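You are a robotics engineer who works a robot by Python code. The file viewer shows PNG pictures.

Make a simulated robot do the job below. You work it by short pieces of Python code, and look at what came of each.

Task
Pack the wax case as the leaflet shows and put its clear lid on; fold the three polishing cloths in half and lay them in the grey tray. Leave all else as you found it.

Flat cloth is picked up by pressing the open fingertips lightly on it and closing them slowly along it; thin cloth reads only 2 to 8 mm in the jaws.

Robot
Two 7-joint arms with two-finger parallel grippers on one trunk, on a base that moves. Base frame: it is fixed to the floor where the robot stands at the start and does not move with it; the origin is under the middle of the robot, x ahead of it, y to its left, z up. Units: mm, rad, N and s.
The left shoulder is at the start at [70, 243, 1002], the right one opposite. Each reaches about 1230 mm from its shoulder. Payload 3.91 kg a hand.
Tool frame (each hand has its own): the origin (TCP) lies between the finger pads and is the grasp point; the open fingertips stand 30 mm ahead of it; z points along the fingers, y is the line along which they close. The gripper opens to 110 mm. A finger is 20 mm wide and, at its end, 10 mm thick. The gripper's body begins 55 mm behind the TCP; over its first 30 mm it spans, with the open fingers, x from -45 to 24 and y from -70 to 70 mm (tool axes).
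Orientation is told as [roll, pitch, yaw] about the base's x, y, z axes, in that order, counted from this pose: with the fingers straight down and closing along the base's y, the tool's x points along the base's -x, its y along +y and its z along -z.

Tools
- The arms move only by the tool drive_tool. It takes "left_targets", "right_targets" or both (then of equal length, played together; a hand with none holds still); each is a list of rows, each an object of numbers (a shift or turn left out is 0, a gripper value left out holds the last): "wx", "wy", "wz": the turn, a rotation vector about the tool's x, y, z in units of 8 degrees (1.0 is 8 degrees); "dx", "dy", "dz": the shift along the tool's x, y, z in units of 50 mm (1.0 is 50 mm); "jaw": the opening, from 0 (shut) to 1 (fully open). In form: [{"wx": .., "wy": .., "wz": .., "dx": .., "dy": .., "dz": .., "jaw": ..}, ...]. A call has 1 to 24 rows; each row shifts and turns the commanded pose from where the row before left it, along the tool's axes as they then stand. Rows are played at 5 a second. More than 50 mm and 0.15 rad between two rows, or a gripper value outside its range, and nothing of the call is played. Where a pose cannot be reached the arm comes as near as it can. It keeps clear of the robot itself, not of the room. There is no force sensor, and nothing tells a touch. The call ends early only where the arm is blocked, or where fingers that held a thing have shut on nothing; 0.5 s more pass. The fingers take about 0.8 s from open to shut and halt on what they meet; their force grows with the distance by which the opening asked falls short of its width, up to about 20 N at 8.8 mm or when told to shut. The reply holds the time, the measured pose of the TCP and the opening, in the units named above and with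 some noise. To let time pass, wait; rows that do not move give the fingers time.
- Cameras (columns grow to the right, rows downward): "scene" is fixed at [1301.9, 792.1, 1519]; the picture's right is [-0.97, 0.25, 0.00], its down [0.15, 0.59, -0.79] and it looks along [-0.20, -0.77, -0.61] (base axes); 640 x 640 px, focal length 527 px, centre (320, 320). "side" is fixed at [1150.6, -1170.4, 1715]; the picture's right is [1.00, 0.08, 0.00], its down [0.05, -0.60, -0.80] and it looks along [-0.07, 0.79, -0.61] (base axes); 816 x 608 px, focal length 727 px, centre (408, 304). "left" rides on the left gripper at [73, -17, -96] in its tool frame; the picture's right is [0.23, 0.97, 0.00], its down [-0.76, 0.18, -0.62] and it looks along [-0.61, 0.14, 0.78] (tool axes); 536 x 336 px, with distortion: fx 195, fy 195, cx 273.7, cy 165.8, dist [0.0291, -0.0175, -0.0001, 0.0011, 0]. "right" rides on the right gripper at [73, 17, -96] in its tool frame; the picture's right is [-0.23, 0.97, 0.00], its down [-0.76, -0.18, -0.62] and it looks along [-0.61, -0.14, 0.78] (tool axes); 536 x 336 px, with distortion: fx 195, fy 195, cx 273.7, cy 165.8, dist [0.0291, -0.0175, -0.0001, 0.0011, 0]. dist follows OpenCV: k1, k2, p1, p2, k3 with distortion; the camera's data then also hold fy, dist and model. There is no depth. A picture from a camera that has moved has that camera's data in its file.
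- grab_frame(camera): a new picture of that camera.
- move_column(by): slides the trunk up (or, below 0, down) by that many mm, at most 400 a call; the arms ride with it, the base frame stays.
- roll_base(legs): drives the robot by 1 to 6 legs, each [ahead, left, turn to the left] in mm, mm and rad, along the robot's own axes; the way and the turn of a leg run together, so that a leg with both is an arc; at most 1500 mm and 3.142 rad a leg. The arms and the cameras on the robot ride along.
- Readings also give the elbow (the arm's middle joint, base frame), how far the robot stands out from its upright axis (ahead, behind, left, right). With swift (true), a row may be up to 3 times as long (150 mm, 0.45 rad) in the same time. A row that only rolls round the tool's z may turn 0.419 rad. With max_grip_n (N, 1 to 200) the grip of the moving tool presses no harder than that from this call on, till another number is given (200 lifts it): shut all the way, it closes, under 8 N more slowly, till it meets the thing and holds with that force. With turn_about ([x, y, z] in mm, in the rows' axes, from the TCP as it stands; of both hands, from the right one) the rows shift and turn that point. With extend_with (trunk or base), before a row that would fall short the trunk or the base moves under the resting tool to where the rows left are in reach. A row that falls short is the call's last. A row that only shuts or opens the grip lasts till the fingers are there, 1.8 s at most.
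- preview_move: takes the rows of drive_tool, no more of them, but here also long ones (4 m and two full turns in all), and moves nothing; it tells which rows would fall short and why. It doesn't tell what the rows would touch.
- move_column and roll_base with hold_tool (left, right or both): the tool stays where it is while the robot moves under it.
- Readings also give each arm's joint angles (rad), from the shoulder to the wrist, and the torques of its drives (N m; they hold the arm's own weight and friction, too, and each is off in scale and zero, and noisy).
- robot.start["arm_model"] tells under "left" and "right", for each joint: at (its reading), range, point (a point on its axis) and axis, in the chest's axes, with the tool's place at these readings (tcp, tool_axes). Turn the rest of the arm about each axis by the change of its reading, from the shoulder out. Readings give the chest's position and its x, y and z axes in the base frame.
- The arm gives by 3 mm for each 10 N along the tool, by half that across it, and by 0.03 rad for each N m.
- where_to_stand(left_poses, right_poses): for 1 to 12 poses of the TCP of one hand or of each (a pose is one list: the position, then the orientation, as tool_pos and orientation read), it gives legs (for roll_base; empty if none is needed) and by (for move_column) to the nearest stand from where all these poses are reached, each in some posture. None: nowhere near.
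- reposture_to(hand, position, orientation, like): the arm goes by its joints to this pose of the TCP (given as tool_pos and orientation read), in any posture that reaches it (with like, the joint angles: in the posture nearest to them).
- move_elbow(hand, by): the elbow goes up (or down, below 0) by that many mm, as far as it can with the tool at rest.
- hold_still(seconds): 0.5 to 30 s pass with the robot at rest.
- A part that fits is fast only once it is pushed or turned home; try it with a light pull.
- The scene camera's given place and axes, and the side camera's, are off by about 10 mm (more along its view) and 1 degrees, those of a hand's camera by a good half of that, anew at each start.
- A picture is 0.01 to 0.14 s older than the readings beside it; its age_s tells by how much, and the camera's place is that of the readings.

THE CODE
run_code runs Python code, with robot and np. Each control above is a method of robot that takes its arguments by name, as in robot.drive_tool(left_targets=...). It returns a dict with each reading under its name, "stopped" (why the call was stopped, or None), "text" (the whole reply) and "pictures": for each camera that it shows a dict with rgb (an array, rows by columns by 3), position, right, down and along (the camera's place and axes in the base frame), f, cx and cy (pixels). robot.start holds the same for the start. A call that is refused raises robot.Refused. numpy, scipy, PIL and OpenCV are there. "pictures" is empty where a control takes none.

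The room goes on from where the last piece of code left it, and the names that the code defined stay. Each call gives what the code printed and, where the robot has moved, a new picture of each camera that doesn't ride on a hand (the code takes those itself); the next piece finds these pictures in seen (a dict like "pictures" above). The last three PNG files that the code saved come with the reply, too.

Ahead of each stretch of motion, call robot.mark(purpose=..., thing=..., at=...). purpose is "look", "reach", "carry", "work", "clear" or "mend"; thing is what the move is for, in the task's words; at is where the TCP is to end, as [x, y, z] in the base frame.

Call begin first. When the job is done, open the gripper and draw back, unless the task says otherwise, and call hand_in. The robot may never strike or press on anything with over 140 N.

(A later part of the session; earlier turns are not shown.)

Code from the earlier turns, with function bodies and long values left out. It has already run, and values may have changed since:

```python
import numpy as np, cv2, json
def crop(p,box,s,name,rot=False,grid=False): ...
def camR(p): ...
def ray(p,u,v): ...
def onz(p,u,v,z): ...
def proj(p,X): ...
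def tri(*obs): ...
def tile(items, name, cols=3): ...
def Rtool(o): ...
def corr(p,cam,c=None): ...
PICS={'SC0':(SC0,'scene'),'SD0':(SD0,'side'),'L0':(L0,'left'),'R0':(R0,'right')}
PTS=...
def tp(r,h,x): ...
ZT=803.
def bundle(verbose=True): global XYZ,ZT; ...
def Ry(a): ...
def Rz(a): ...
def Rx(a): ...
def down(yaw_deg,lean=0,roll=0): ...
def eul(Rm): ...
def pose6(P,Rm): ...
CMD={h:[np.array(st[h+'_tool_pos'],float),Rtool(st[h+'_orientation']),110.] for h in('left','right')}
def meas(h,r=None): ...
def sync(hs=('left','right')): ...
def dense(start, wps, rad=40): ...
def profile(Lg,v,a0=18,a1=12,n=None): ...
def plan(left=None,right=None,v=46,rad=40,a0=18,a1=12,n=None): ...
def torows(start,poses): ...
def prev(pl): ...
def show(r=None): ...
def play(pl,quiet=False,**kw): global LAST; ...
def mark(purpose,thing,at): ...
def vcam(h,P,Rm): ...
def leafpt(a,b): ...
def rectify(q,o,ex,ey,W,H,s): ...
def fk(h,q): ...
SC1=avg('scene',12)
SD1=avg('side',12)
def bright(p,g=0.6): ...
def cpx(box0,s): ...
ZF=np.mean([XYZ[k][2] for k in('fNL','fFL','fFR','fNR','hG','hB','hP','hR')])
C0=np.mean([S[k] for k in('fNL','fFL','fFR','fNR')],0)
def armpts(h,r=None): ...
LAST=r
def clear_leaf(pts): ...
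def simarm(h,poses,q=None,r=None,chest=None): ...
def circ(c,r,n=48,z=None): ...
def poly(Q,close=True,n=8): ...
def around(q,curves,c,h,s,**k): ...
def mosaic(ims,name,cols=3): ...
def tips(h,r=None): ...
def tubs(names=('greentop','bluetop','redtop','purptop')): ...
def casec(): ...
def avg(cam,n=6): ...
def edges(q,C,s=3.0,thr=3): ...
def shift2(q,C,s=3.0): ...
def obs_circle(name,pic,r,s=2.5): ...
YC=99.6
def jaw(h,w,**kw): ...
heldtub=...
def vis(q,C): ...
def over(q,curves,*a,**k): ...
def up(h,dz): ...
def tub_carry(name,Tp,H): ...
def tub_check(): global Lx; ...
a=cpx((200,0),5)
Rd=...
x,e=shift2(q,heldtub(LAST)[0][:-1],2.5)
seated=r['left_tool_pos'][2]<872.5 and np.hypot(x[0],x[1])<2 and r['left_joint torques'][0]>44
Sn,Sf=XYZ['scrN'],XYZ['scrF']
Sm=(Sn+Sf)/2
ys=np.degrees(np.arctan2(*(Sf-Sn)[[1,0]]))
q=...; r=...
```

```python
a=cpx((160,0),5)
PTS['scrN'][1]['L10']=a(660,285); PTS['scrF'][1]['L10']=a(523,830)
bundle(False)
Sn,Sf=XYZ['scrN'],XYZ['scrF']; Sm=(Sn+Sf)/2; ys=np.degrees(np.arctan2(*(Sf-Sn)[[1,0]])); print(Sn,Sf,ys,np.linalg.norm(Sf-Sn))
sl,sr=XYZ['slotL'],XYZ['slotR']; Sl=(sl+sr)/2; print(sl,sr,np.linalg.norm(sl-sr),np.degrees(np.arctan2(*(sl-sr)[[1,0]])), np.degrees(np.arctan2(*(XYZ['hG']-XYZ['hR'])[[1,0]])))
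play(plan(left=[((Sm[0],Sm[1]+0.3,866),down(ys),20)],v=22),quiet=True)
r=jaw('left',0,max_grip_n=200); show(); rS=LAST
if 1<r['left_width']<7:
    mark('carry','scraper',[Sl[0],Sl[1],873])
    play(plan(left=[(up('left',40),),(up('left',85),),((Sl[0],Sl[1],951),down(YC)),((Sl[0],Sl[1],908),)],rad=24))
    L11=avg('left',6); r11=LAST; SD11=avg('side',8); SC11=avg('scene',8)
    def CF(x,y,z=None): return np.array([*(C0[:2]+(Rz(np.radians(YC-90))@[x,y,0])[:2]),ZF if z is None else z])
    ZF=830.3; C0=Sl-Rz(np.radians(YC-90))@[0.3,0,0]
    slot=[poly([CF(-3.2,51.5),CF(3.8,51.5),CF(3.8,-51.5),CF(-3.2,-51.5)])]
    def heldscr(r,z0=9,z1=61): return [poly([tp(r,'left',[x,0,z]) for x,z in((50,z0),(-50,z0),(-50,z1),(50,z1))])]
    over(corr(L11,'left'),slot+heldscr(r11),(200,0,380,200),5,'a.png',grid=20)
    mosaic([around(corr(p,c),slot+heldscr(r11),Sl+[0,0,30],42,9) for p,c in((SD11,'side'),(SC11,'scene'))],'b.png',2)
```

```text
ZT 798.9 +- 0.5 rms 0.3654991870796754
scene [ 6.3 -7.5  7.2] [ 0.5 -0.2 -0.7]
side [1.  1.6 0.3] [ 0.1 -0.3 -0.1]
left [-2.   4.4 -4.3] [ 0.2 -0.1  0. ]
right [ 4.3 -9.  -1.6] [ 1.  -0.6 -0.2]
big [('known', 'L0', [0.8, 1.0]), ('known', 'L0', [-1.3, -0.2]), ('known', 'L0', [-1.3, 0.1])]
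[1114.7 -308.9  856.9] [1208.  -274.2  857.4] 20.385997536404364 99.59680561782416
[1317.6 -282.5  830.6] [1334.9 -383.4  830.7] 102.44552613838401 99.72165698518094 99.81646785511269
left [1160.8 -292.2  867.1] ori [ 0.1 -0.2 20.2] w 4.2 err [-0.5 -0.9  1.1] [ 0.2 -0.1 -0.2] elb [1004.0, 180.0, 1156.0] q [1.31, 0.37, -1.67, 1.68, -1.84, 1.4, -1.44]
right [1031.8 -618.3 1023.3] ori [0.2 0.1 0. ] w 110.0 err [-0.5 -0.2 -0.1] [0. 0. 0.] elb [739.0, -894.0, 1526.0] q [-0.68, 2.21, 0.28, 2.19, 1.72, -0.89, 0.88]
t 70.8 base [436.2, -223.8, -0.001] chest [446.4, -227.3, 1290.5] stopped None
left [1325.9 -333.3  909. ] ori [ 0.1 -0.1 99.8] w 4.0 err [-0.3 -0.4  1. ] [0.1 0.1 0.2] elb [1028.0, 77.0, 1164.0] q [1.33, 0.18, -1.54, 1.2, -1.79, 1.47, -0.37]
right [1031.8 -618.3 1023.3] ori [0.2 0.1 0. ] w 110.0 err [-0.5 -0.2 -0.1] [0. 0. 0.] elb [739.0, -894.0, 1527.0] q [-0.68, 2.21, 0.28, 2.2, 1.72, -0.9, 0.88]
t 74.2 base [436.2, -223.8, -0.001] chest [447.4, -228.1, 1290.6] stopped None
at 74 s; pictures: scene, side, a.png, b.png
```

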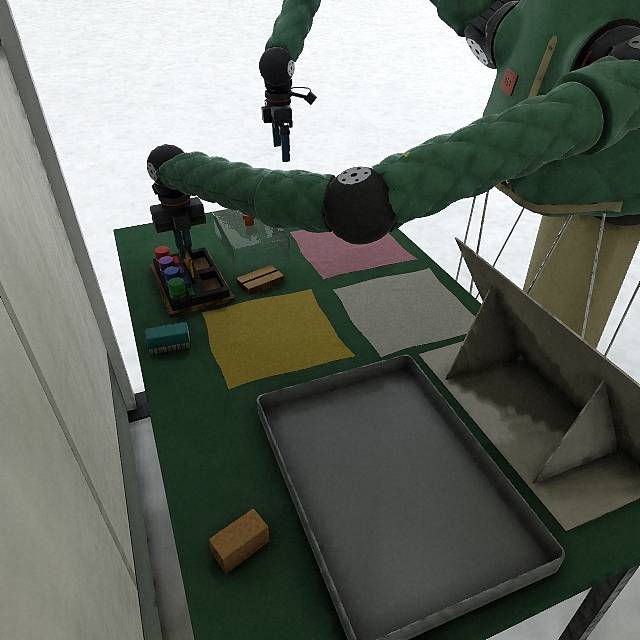

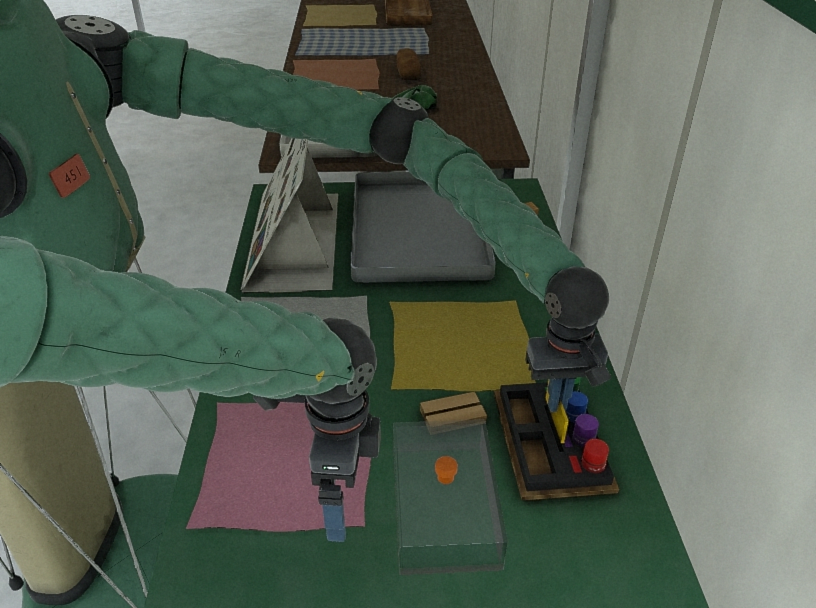

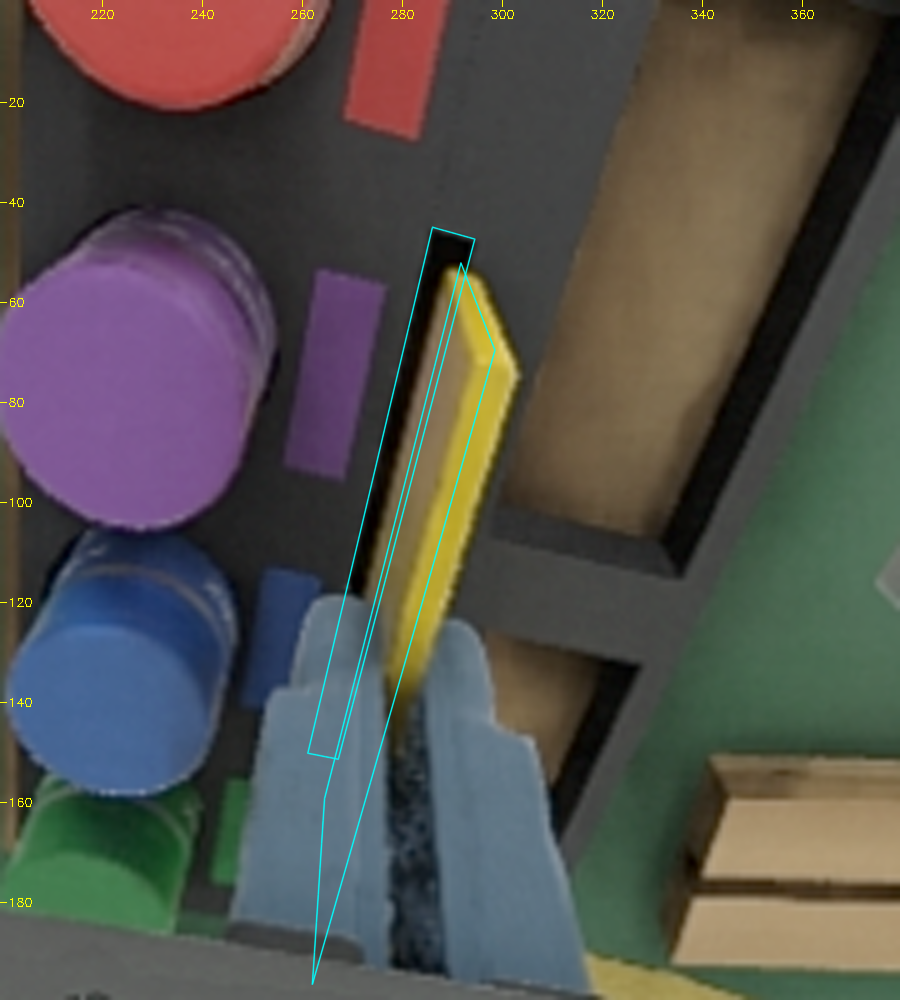

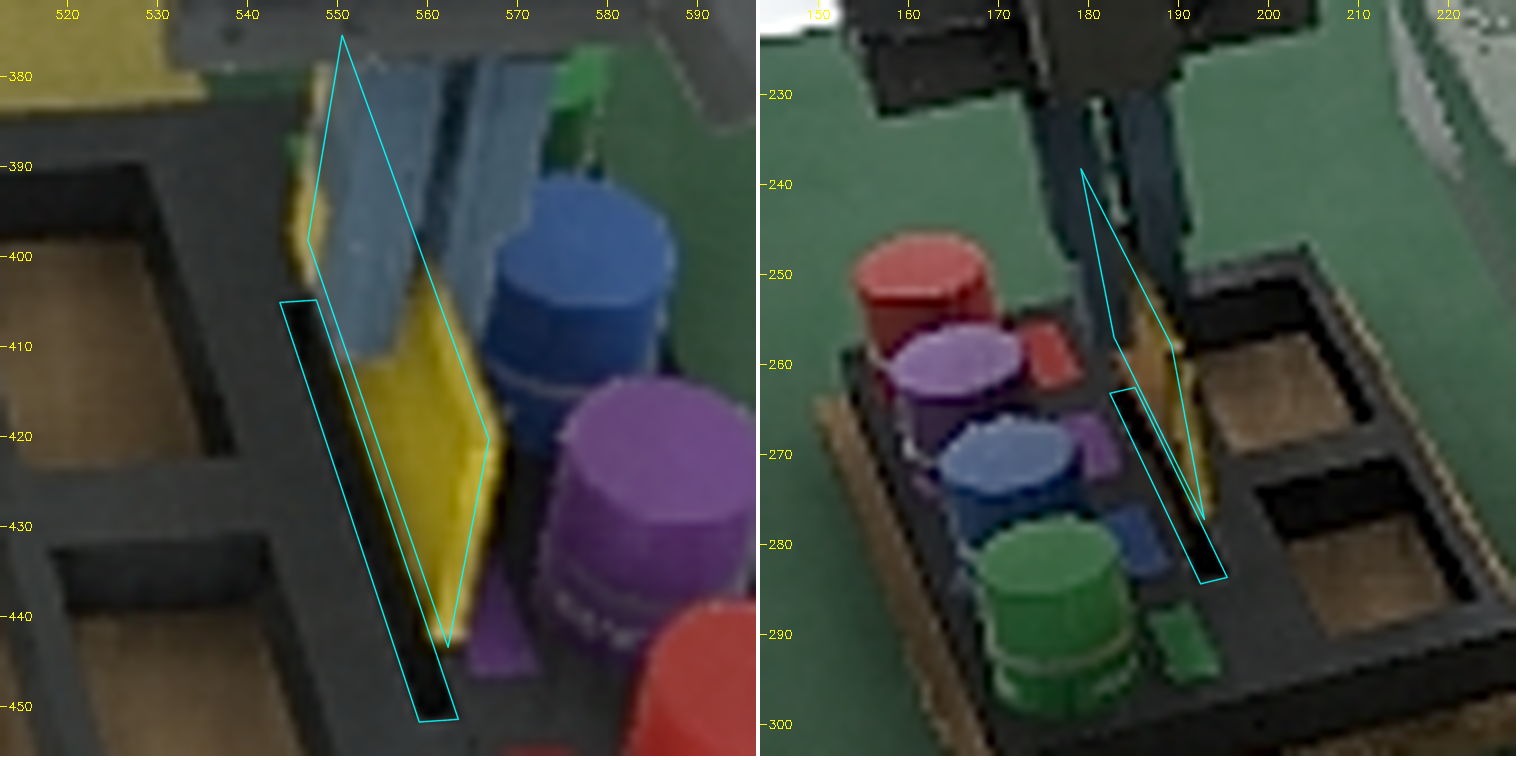

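```python
a=cpx((200,0),5); qL=corr(L11,'left'); qS=corr(SD11,'side')
s_=cpx((proj(qS,Sl+[0,0,30])[0]-42).astype(int),9)
P,Rm=meas('left')
for nm,u,v in(('bottom',a(461,271),s_(447,638)),('top',a(497,369),s_(490,432))):
    X,e=tri((qL,*u),(qS,*v)); print(nm,Rm.T@(X-P),e)
print('slot end',Rz(-np.radians(YC-90))@(onz(qL,*a(453,235),830.6)-Sl))
tgt=Sl+Rz(np.radians(YC-90))@[0.2,-0.7,0]
r=play(plan(left=[((tgt[0],tgt[1],897),),((tgt[0],tgt[1],871.5),)],v=9,a0=6,a1=4,rad=3)); print(r['left_joint torques'],r11['left_joint torques'])
L12=avg('left',4); SD12=avg('side',4)
mosaic([over(corr(L12,'left'),slot+heldscr(r),(200,0,380,200),4,grid=20),around(corr(SD12,'side'),slot+heldscr(r),Sl+[0,0,20],42,9)],'a.png',2)
```

```text
bottom [49.2  0.2 59.6] [0.1 0.1]
top [48.9  0.1  7.9] [0.6 0.6]
slot end [ -0.  -51.2  -0.1]
left [1326.4 -334.5  872.4] ori [ 0.1 -0.1 99.8] w 4.0 err [-0.1 -0.9  0.9] [0.1 0.1 0.2] elb [1024.9, 69.0, 1147.0] q [1.3, 0.16, -1.56, 1.16, -1.81, 1.43, -0.39]
right [1031.9 -618.3 1023.2] ori [0.2 0.1 0. ] w 110.0 err [-0.4 -0.2 -0.2] [0. 0. 0.] elb [739.0, -894.0, 1527.0] q [-0.68, 2.21, 0.28, 2.2, 1.72, -0.9, 0.88]
t 75.7 base [436.2, -223.8, -0.001] chest [447.3, -228.2, 1290.5] stopped None
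[46.5, 7.37, 16.82, 6.31, -0.32, 0.7, 0.2] [47.18, 8.77, 17.79, 6.96, -0.43, 0.64, -0.04]
at 76 s; pictures: scene, side, a.png
```

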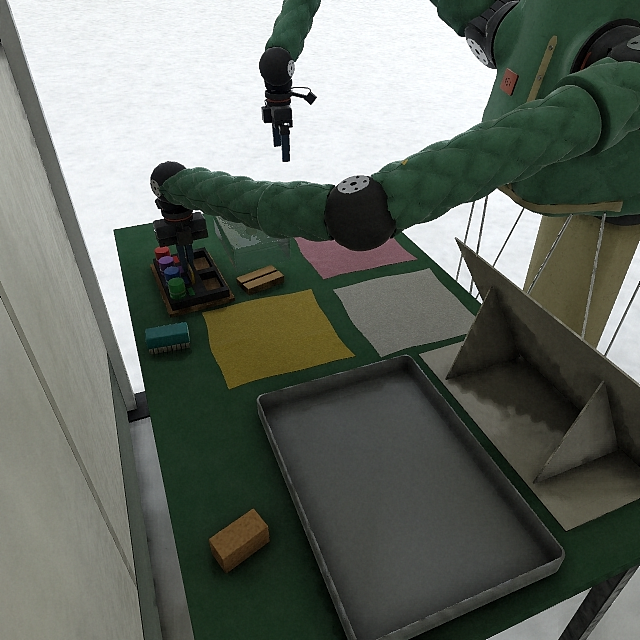

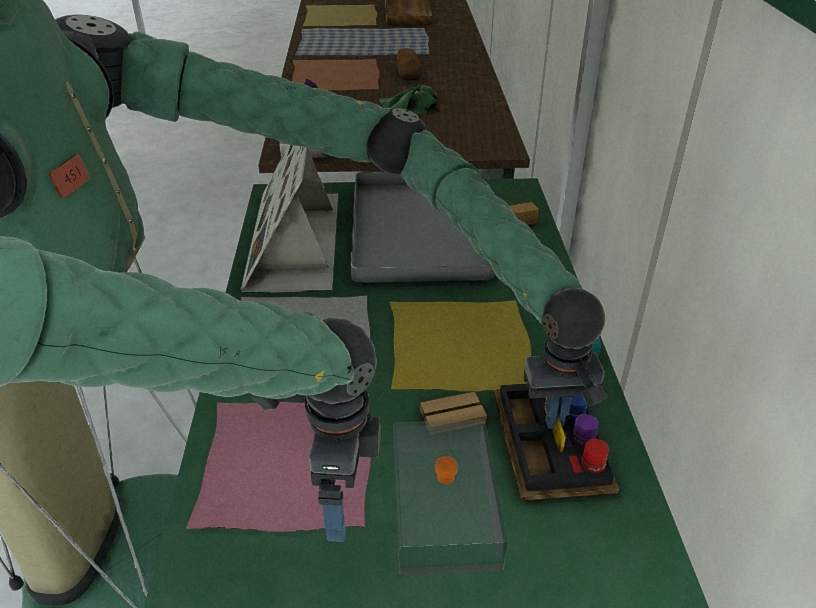

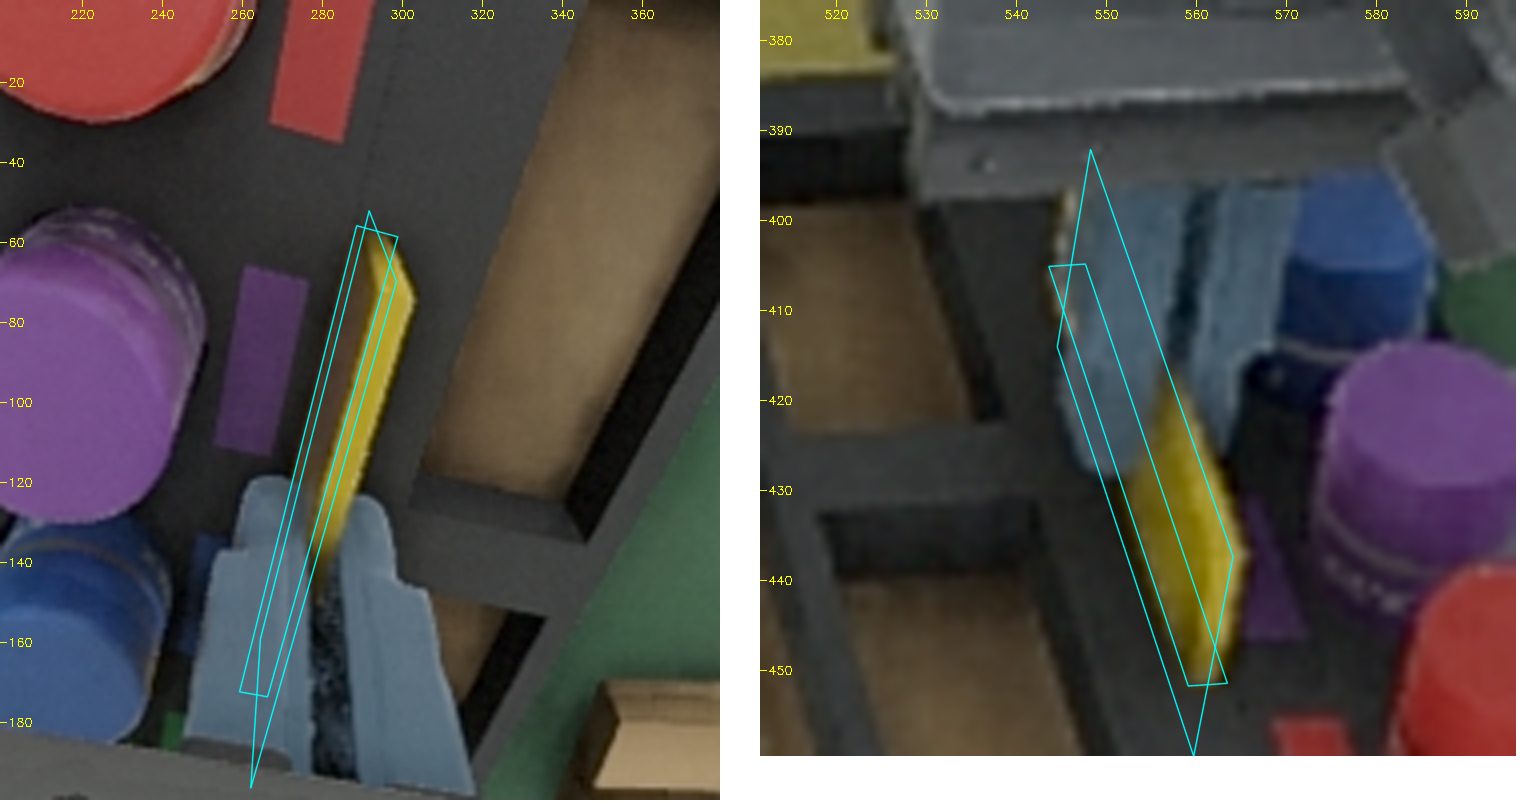

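```python
def boxpose(n):
    Q=np.array([XYZ[n+str(i)] for i in(1,2,3,4)]); e=(Q[2]+Q[3]-Q[0]-Q[1])/2
    return Q.mean(0),np.degrees(np.arctan2(e[1],e[0]))
def rect(c,yaw,lx,ly,z=None):
    c=np.array([c[0],c[1],c[2] if z is None else z]); return poly([c+Rz(np.radians(yaw))@[a*lx/2,b*ly/2,0] for a,b in((1,1),(-1,1),(-1,-1),(1,-1))],n=14)
Bc,yb=boxpose('br'); print(Bc,yb)
g=Bc+Rz(np.radians(yb))@[-16,0,0]
mark('clear','scraper',up('left',55))
jaw('left',15)
mark('reach','brush',[g[0],g[1],852])
r=play(plan(left=[(up('left',40),),(up('left',70),),((g[0],g[1],935),down(yb),56),((g[0],g[1],895),)],rad=28))
L13=avg('left',4); r13=LAST; PICS['L13']=(L13,'left')
over(corr(L13,'left'),[rect(Bc,yb,84,37)]+tips('left'),(160,20,400,200),5,'a.png',grid=20)
crop(bright(avg('side',4)),(485,360,630,510),6,'b.png')
```

```text
[1385.3 -111.5  839.6] 0.788070680516202
left [1368.9 -112.6  896.1] ori [0.1 0.1 0.6] w 55.9 err [-0.4 -0.9  1.1] [ 0.1  0.1 -0.2] elb [996.0, 222.0, 1187.0] q [1.36, 0.45, -1.6, 1.25, -1.72, 1.39, -2.31]
right [1031.9 -618.2 1023.3] ori [0.2 0.1 0. ] w 110.0 err [-0.4 -0.1 -0.1] [0. 0. 0.] elb [738.0, -895.0, 1526.1] q [-0.68, 2.21, 0.27, 2.19, 1.72, -0.89, 0.88]
t 80.2 base [436.2, -223.8, -0.001] chest [447.3, -226.2, 1290.6] stopped None
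at 80 s; pictures: scene, side, a.png, b.png
```

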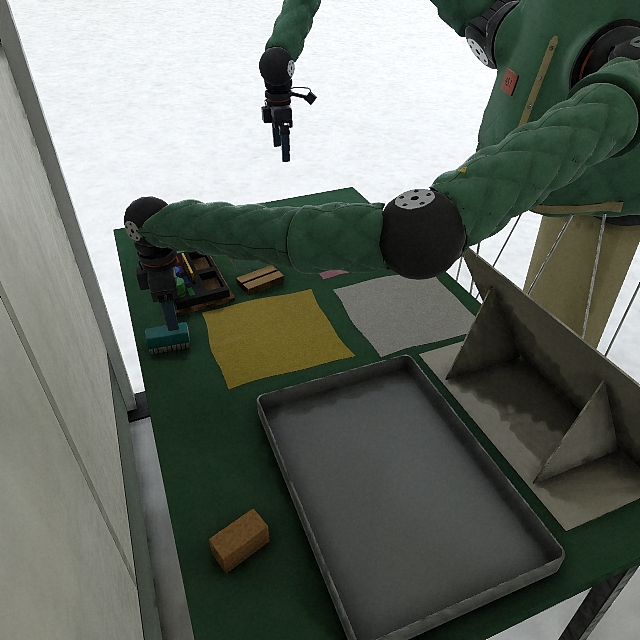

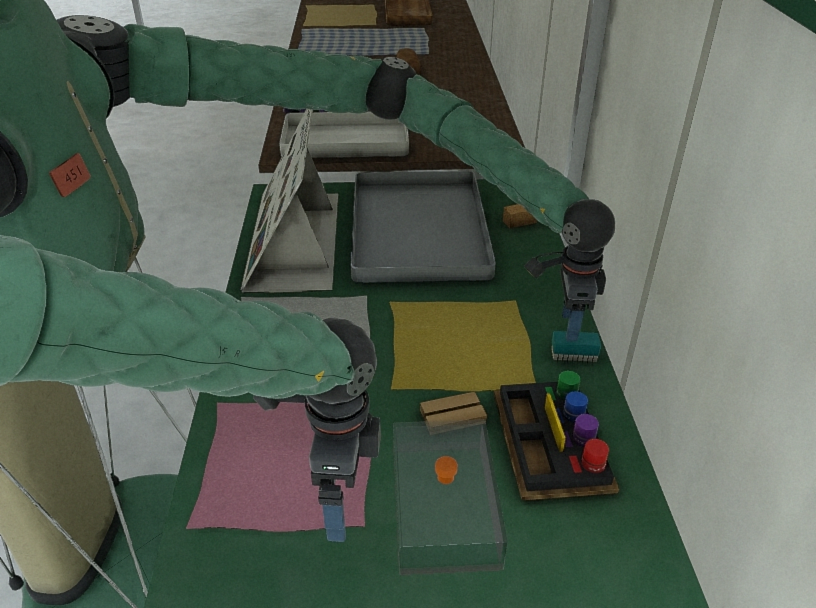

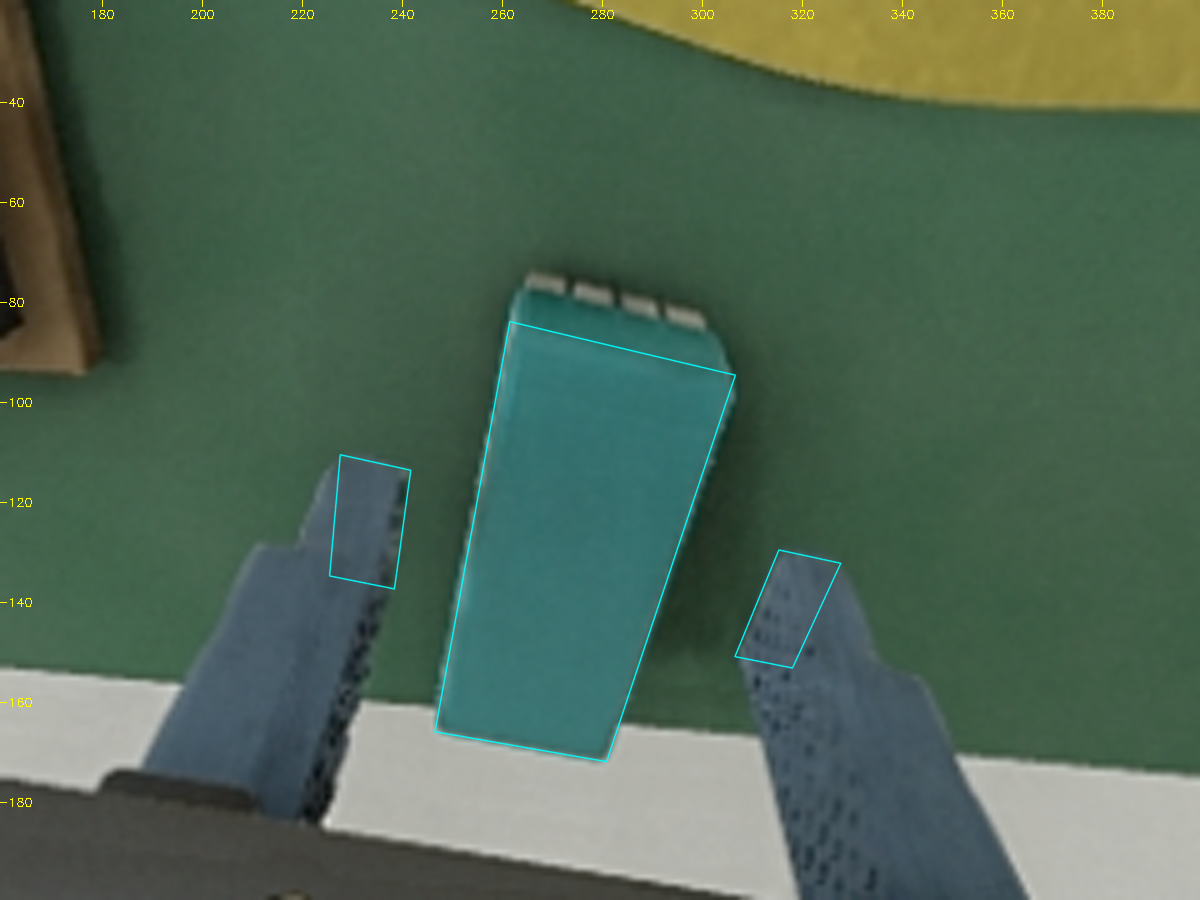

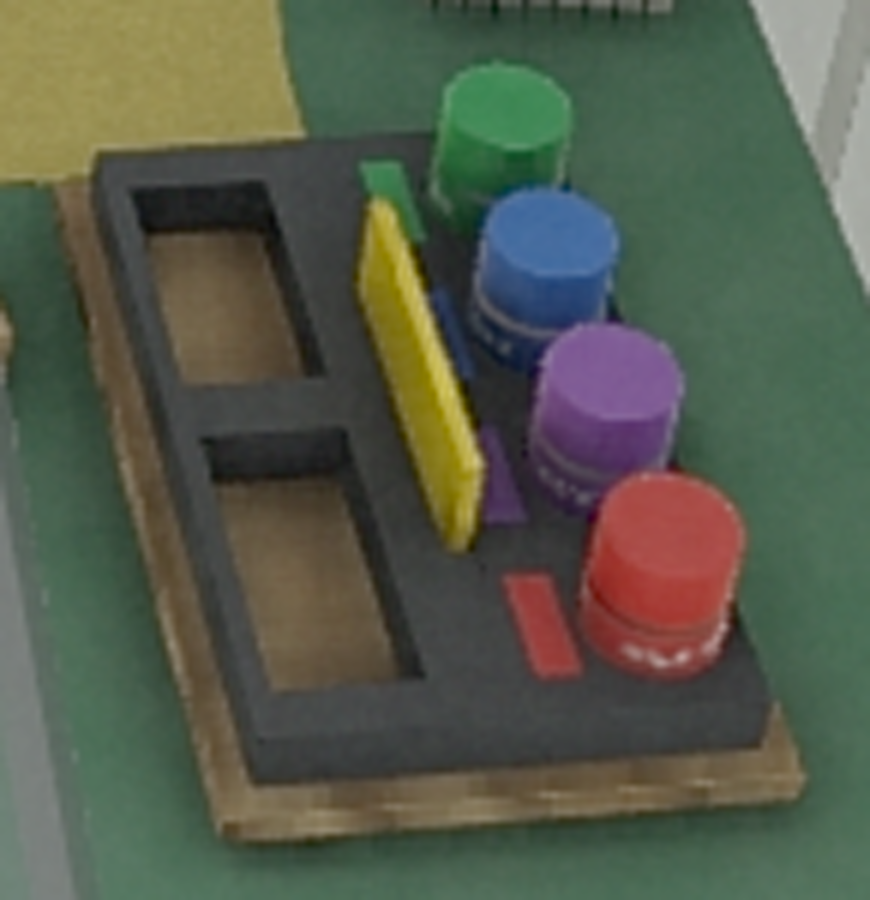

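```python
YC=99.7
Pb=(XYZ['bNL']+XYZ['bFR'])/2; Pc=(XYZ['cNL']+XYZ['cFR'])/2
print(Rz(-np.radians(YC-90))@(Pb-Sl),Rz(-np.radians(YC-90))@(Pc-Sl),Rz(-np.radians(YC-90))@(XYZ['bNL']-XYZ['bFR']),Rz(-np.radians(YC-90))@(XYZ['cNL']-XYZ['cFR']))
play(plan(left=[((g[0]+0.5,g[1]+0.8,851),)],v=24),quiet=True)
r=jaw('left',0,max_grip_n=18); show(); rB=LAST
P,Rm=meas('left'); offB=Rm.T@(Bc-P); print('brush top centre in tool',offB)
if 33<r['left_width']<40:
    tB=Pb-down(YC)@[offB[0],0,0]
    mark('carry','brush',[tB[0],tB[1],864])
    play(plan(left=[(up('left',90),),((tB[0],tB[1],941),down(YC)),((tB[0],tB[1],897),)],rad=22))
    def heldbox(r,off,lx,ly,hs): return [poly([tp(r,'left',[off[0]+a*lx/2,b*ly/2,off[2]+h]) for a,b in((1,1),(-1,1),(-1,-1),(1,-1))],n=14) for h in hs]
    pockets=[rect(Pb,YC,86.5,40),rect(Pc,YC,77,40)]
    def box_check(off,lx,ly,hs,c):
        global Lx,SDx
        Lx=avg('left',4); SDx=avg('side',6); cs=pockets+heldbox(LAST,off,lx,ly,hs)
        mosaic([over(corr(Lx,'left'),cs,(190,0,370,200),4.5,grid=20),around(corr(SDx,'side'),cs,c+[0,0,20],45,9)],'a.png',2)
    box_check(offB,84,37,(0,28),Pb)
```

```text
[-40.  -48.8  -0.3] [-40.1  51.5  -0.1] [-40.4  86.1  -0.1] [-39.3  76.2  -0.3]
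left [1369.5 -111.5  851.9] ori [ 0.1 -0.1  0.6] w 37.4 err [-0.3 -0.6  0.9] [ 0.1 -0.1 -0.2] elb [994.0, 214.0, 1165.0] q [1.32, 0.44, -1.62, 1.22, -1.74, 1.35, -2.33]
right [1031.9 -618.2 1023.2] ori [0.2 0.1 0. ] w 110.0 err [-0.4 -0.1 -0.2] [0. 0. 0.] elb [738.0, -895.0, 1526.1] q [-0.68, 2.21, 0.27, 2.19, 1.72, -0.89, 0.88]
t 82.3 base [436.2, -223.8, -0.001] chest [447.2, -226.3, 1290.5] stopped None
brush top centre in tool [-15.8  -0.1  12.4]
left [1297.1 -404.1  897.9] ori [ 0.  -0.2 99.3] w 37.4 err [-0.5 -0.7  0.9] [ 0.2  0.  -0.4] elb [1030.0, 25.0, 1157.0] q [1.32, 0.08, -1.56, 1.17, -1.81, 1.46, -0.3]
right [1031.6 -618.5 1023.3] ori [0.2 0.1 0. ] w 110.0 err [-0.7 -0.4 -0.1] [0. 0. 0.] elb [739.0, -894.0, 1527.0] q [-0.68, 2.21, 0.28, 2.2, 1.72, -0.9, 0.88]
t 86.3 base [436.2, -223.8, -0.001] chest [447.2, -228.8, 1290.6] stopped None
at 86 s; pictures: scene, side, a.png
```

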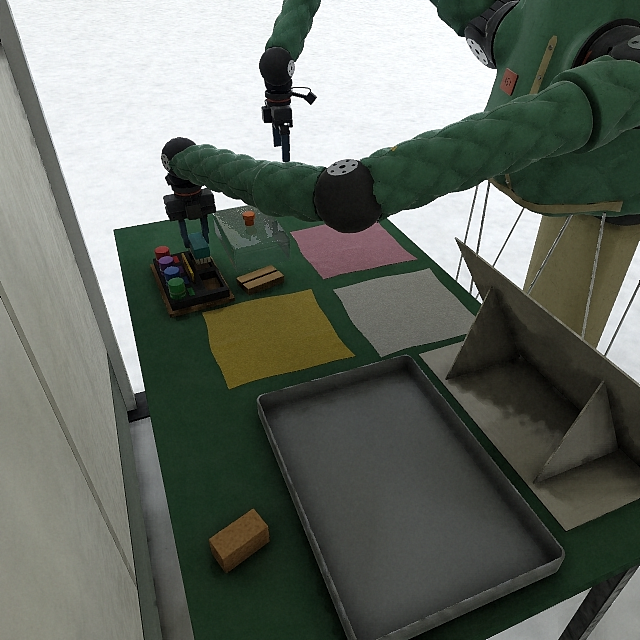

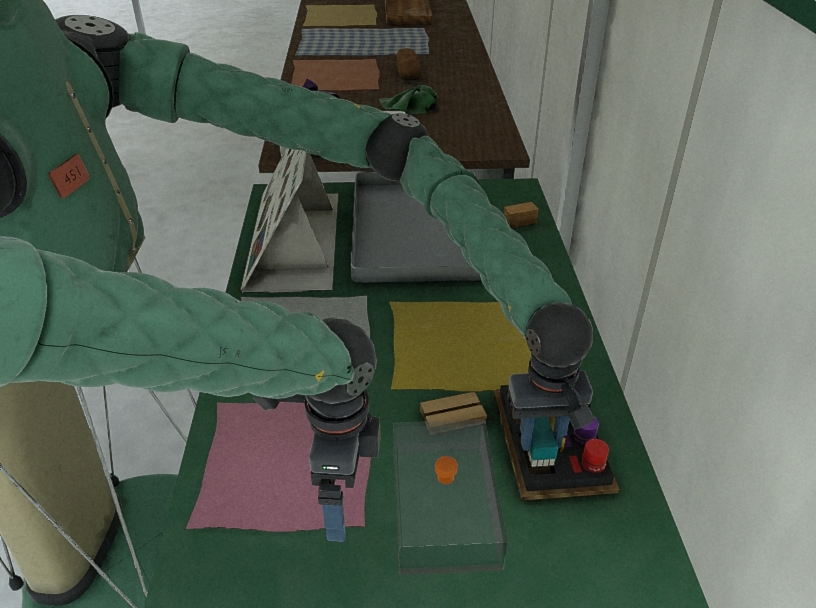

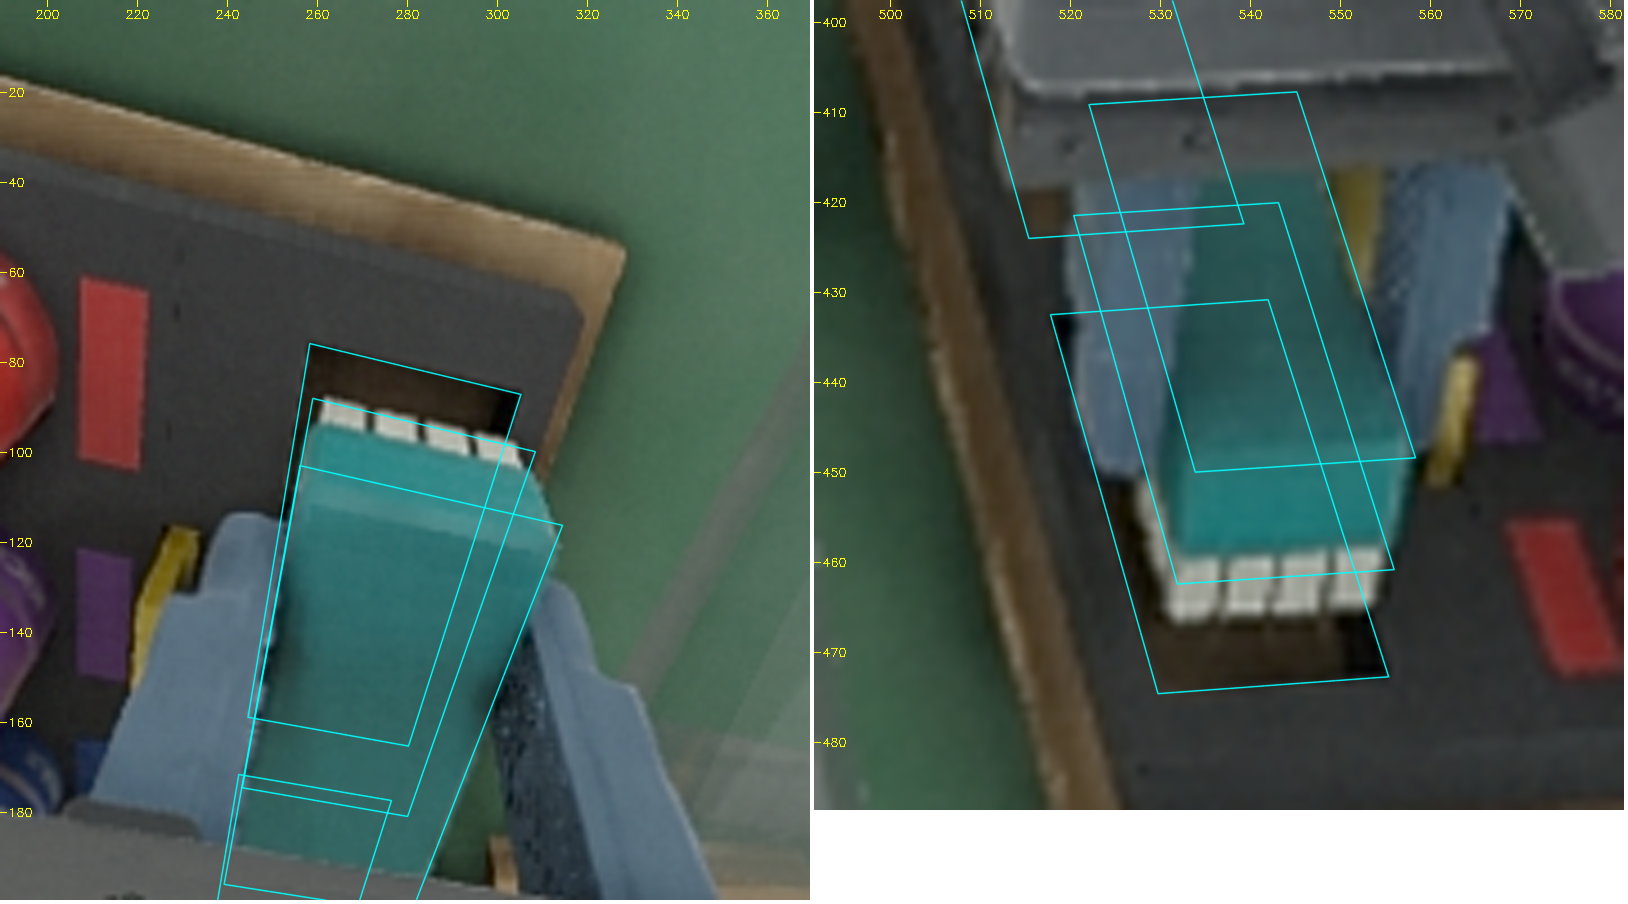

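```python
print(CMD['left'][0],LAST['time_s'])
Lx=avg('left',8); SDx=avg('side',10); SCx=avg('scene',12)
def boxedges(r,off,lx,ly,hs):
    return heldbox(r,off,lx,ly,hs)
qa=corr(L13,'left'); qb=corr(Lx,'left')
A=over(qa,[rect(Bc,yb,84,37),rect(Bc,yb,84,37,z=ZT)],(235,60,325,180),7,grid=10)
Bm=over(qb,heldbox(LAST,offB,84,37,(0,40.7)),(235,70,325,190),7,grid=10)
mosaic([A,Bm],'a.png',2)
mosaic([around(corr(SCx,'scene'),heldbox(LAST,offB,84,37,(0,40.7)),Pb+[0,0,35],26,13),around(corr(SC1,'scene'),[rect(Bc,yb,84,37),rect(Bc,yb,84,37,z=ZT)],Bc-[0,0,20],26,13),
        around(corr(SDx,'side'),heldbox(LAST,offB,84,37,(0,40.7)),Pb+[0,-15,35],26,13),around(corr(SD1,'side'),[rect(Bc,yb,84,37),rect(Bc,yb,84,37,z=ZT)],Bc-[0,0,20],26,13)],'b.png',2)
```

```text
[1297.6 -403.4  897. ] 86.3
at 86 s; pictures: a.png, b.png
```

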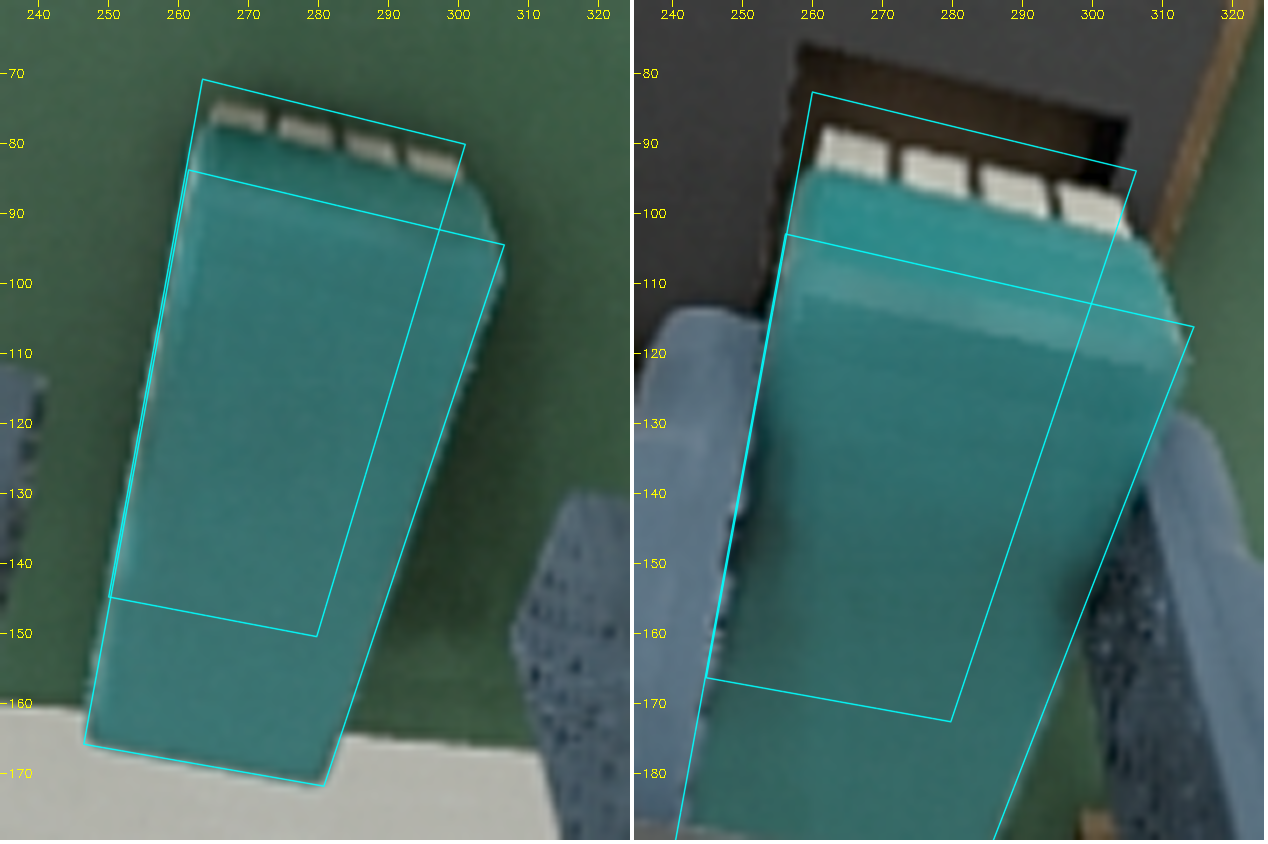

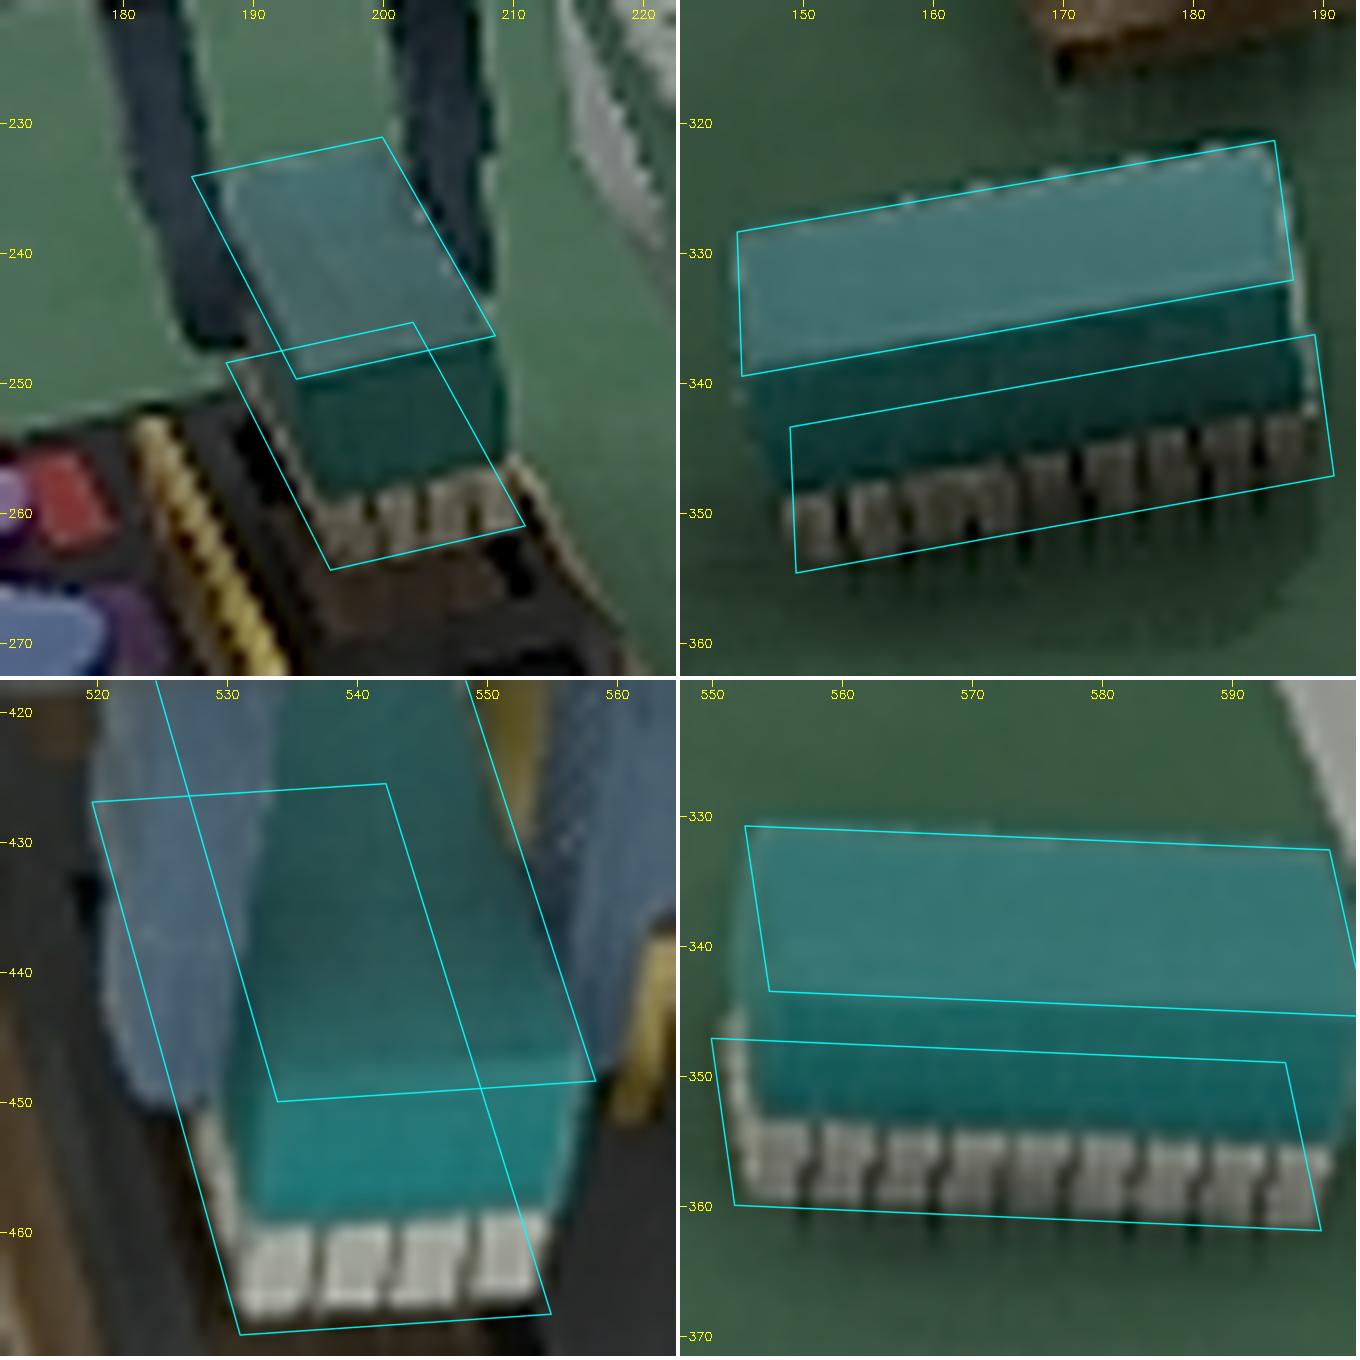

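```python
offB=offB+[-1.2,0,0]
r=play(plan(left=[((tB[0]+0.5,tB[1]-0.5,890),down(YC+0.3)),((tB[0]+0.5,tB[1]-0.5,863.3),)],v=10,a0=6,a1=4,rad=3)); print(r['left_joint torques'])
box_check(offB,84,37,(0,),Pb)
```

```text
left [1297.7 -404.7  864.1] ori [ 0.  -0.3 99.8] w 37.4 err [-0.4 -0.8  0.8] [ 0.3  0.  -0.2] elb [1025.0, 18.0, 1141.0] q [1.29, 0.07, -1.57, 1.13, -1.83, 1.43, -0.31]
right [1031.9 -618.3 1023.3] ori [0.2 0.1 0. ] w 110.0 err [-0.4 -0.2 -0.1] [0. 0. 0.] elb [739.0, -894.0, 1527.0] q [-0.68, 2.21, 0.28, 2.2, 1.72, -0.9, 0.88]
t 87.6 base [436.2, -223.8, -0.001] chest [447.3, -228.8, 1290.5] stopped None
[46.84, 5.71, 16.74, 7.15, -0.59, 0.63, 0.11]
at 88 s; pictures: scene, side, a.png
```

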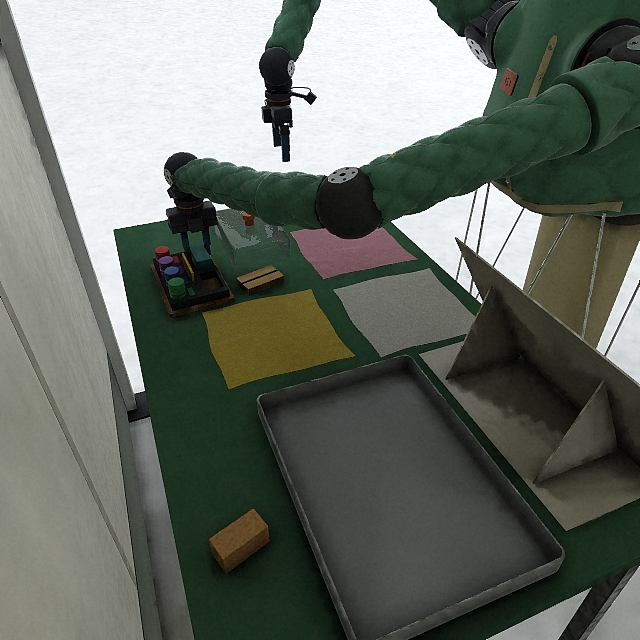

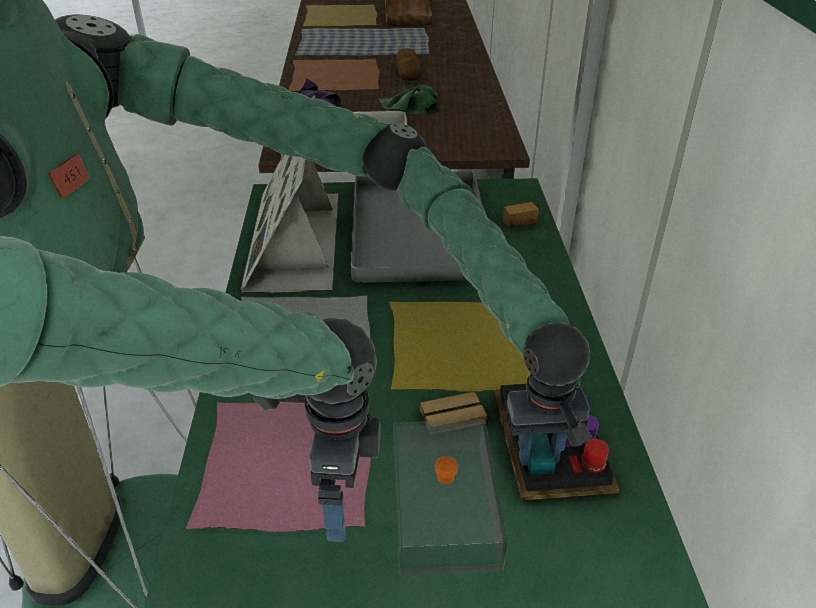

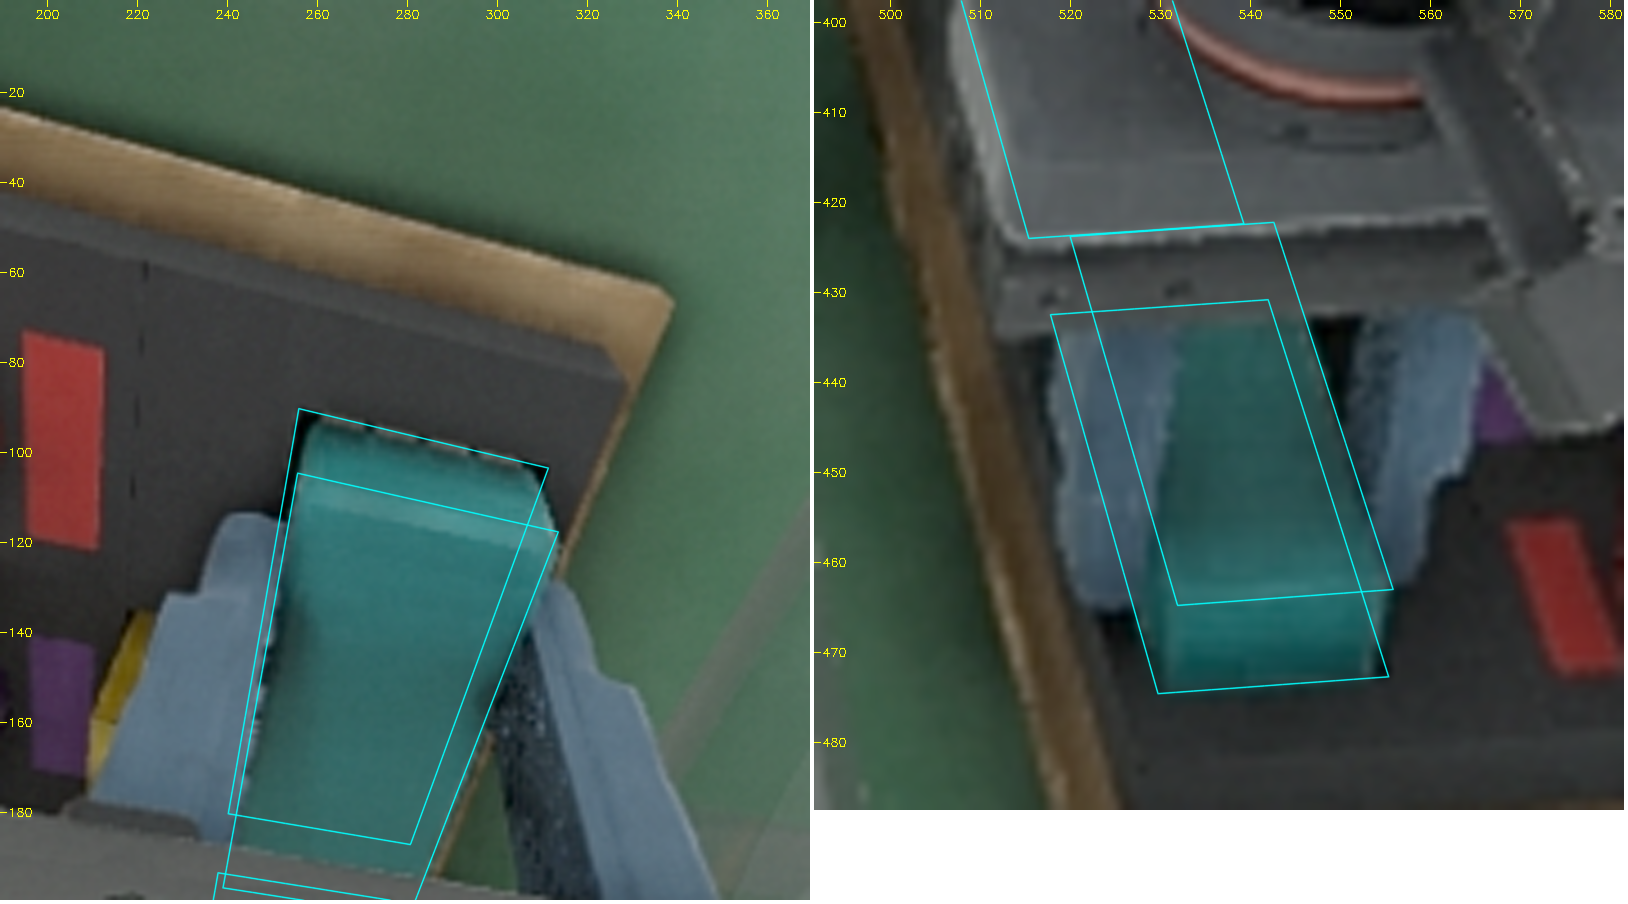

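```python
Kc,yk=boxpose('ck'); print(Kc,yk)
g=Kc+Rz(np.radians(yk))@[14,0,0]
wp=[(up('left',45),),(up('left',80),),((g[0],g[1],950),down(yk),56),((g[0],g[1],895),)]
o=simarm('left',plan(left=wp+[((g[0],g[1],851),)],rad=28)['left']); cl=min(clear_leaf(k[1]) for k in o); print(cl,np.round(o[-1][0],2))
if cl>105:
    mark('clear','brush',up('left',55))
    jaw('left',47)
    mark('reach','cork block',[g[0],g[1],851])
    r=play(plan(left=wp,rad=28))
    L14=avg('left',4); r14=LAST; PICS['L14']=(L14,'left')
    over(corr(L14,'left'),[rect(Kc,yk,74,36.5),rect(Kc,yk,74,36.5,z=ZT)]+tips('left'),(190,0,370,180),5,'a.png',grid=20)
    crop(bright(avg('side',4)),(485,360,630,510),6,'b.png'); print(clear_leaf(armpts('left')[1]))
```

```text
[1304.7  370.8  838. ] 24.977473896961342
130.15552726401694 [ 1.3  0.9 -1.6  1.1 -1.6  1.3 -2.5]
left [1317.9  376.2  896.3] ori [ 0.   0.2 25. ] w 56.3 err [ 0.6 -0.5  1.3] [-0.1  0.2  0. ] elb [826.0, 447.0, 1206.0] q [1.31, 0.98, -1.54, 1.2, -1.64, 1.35, -2.48]
right [1031.8 -616.5 1023.9] ori [0.1 0.1 0. ] w 110.0 err [-0.5  1.6  0.5] [-0.1 -0.   0. ] elb [737.0, -896.0, 1524.0] q [-0.68, 2.2, 0.28, 2.19, 1.73, -0.9, 0.87]
t 94.4 base [436.2, -223.8, -0.001] chest [445.8, -222.6, 1289.0] stopped None
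144.79469714771062
at 94 s; pictures: scene, side, a.png, b.png
```

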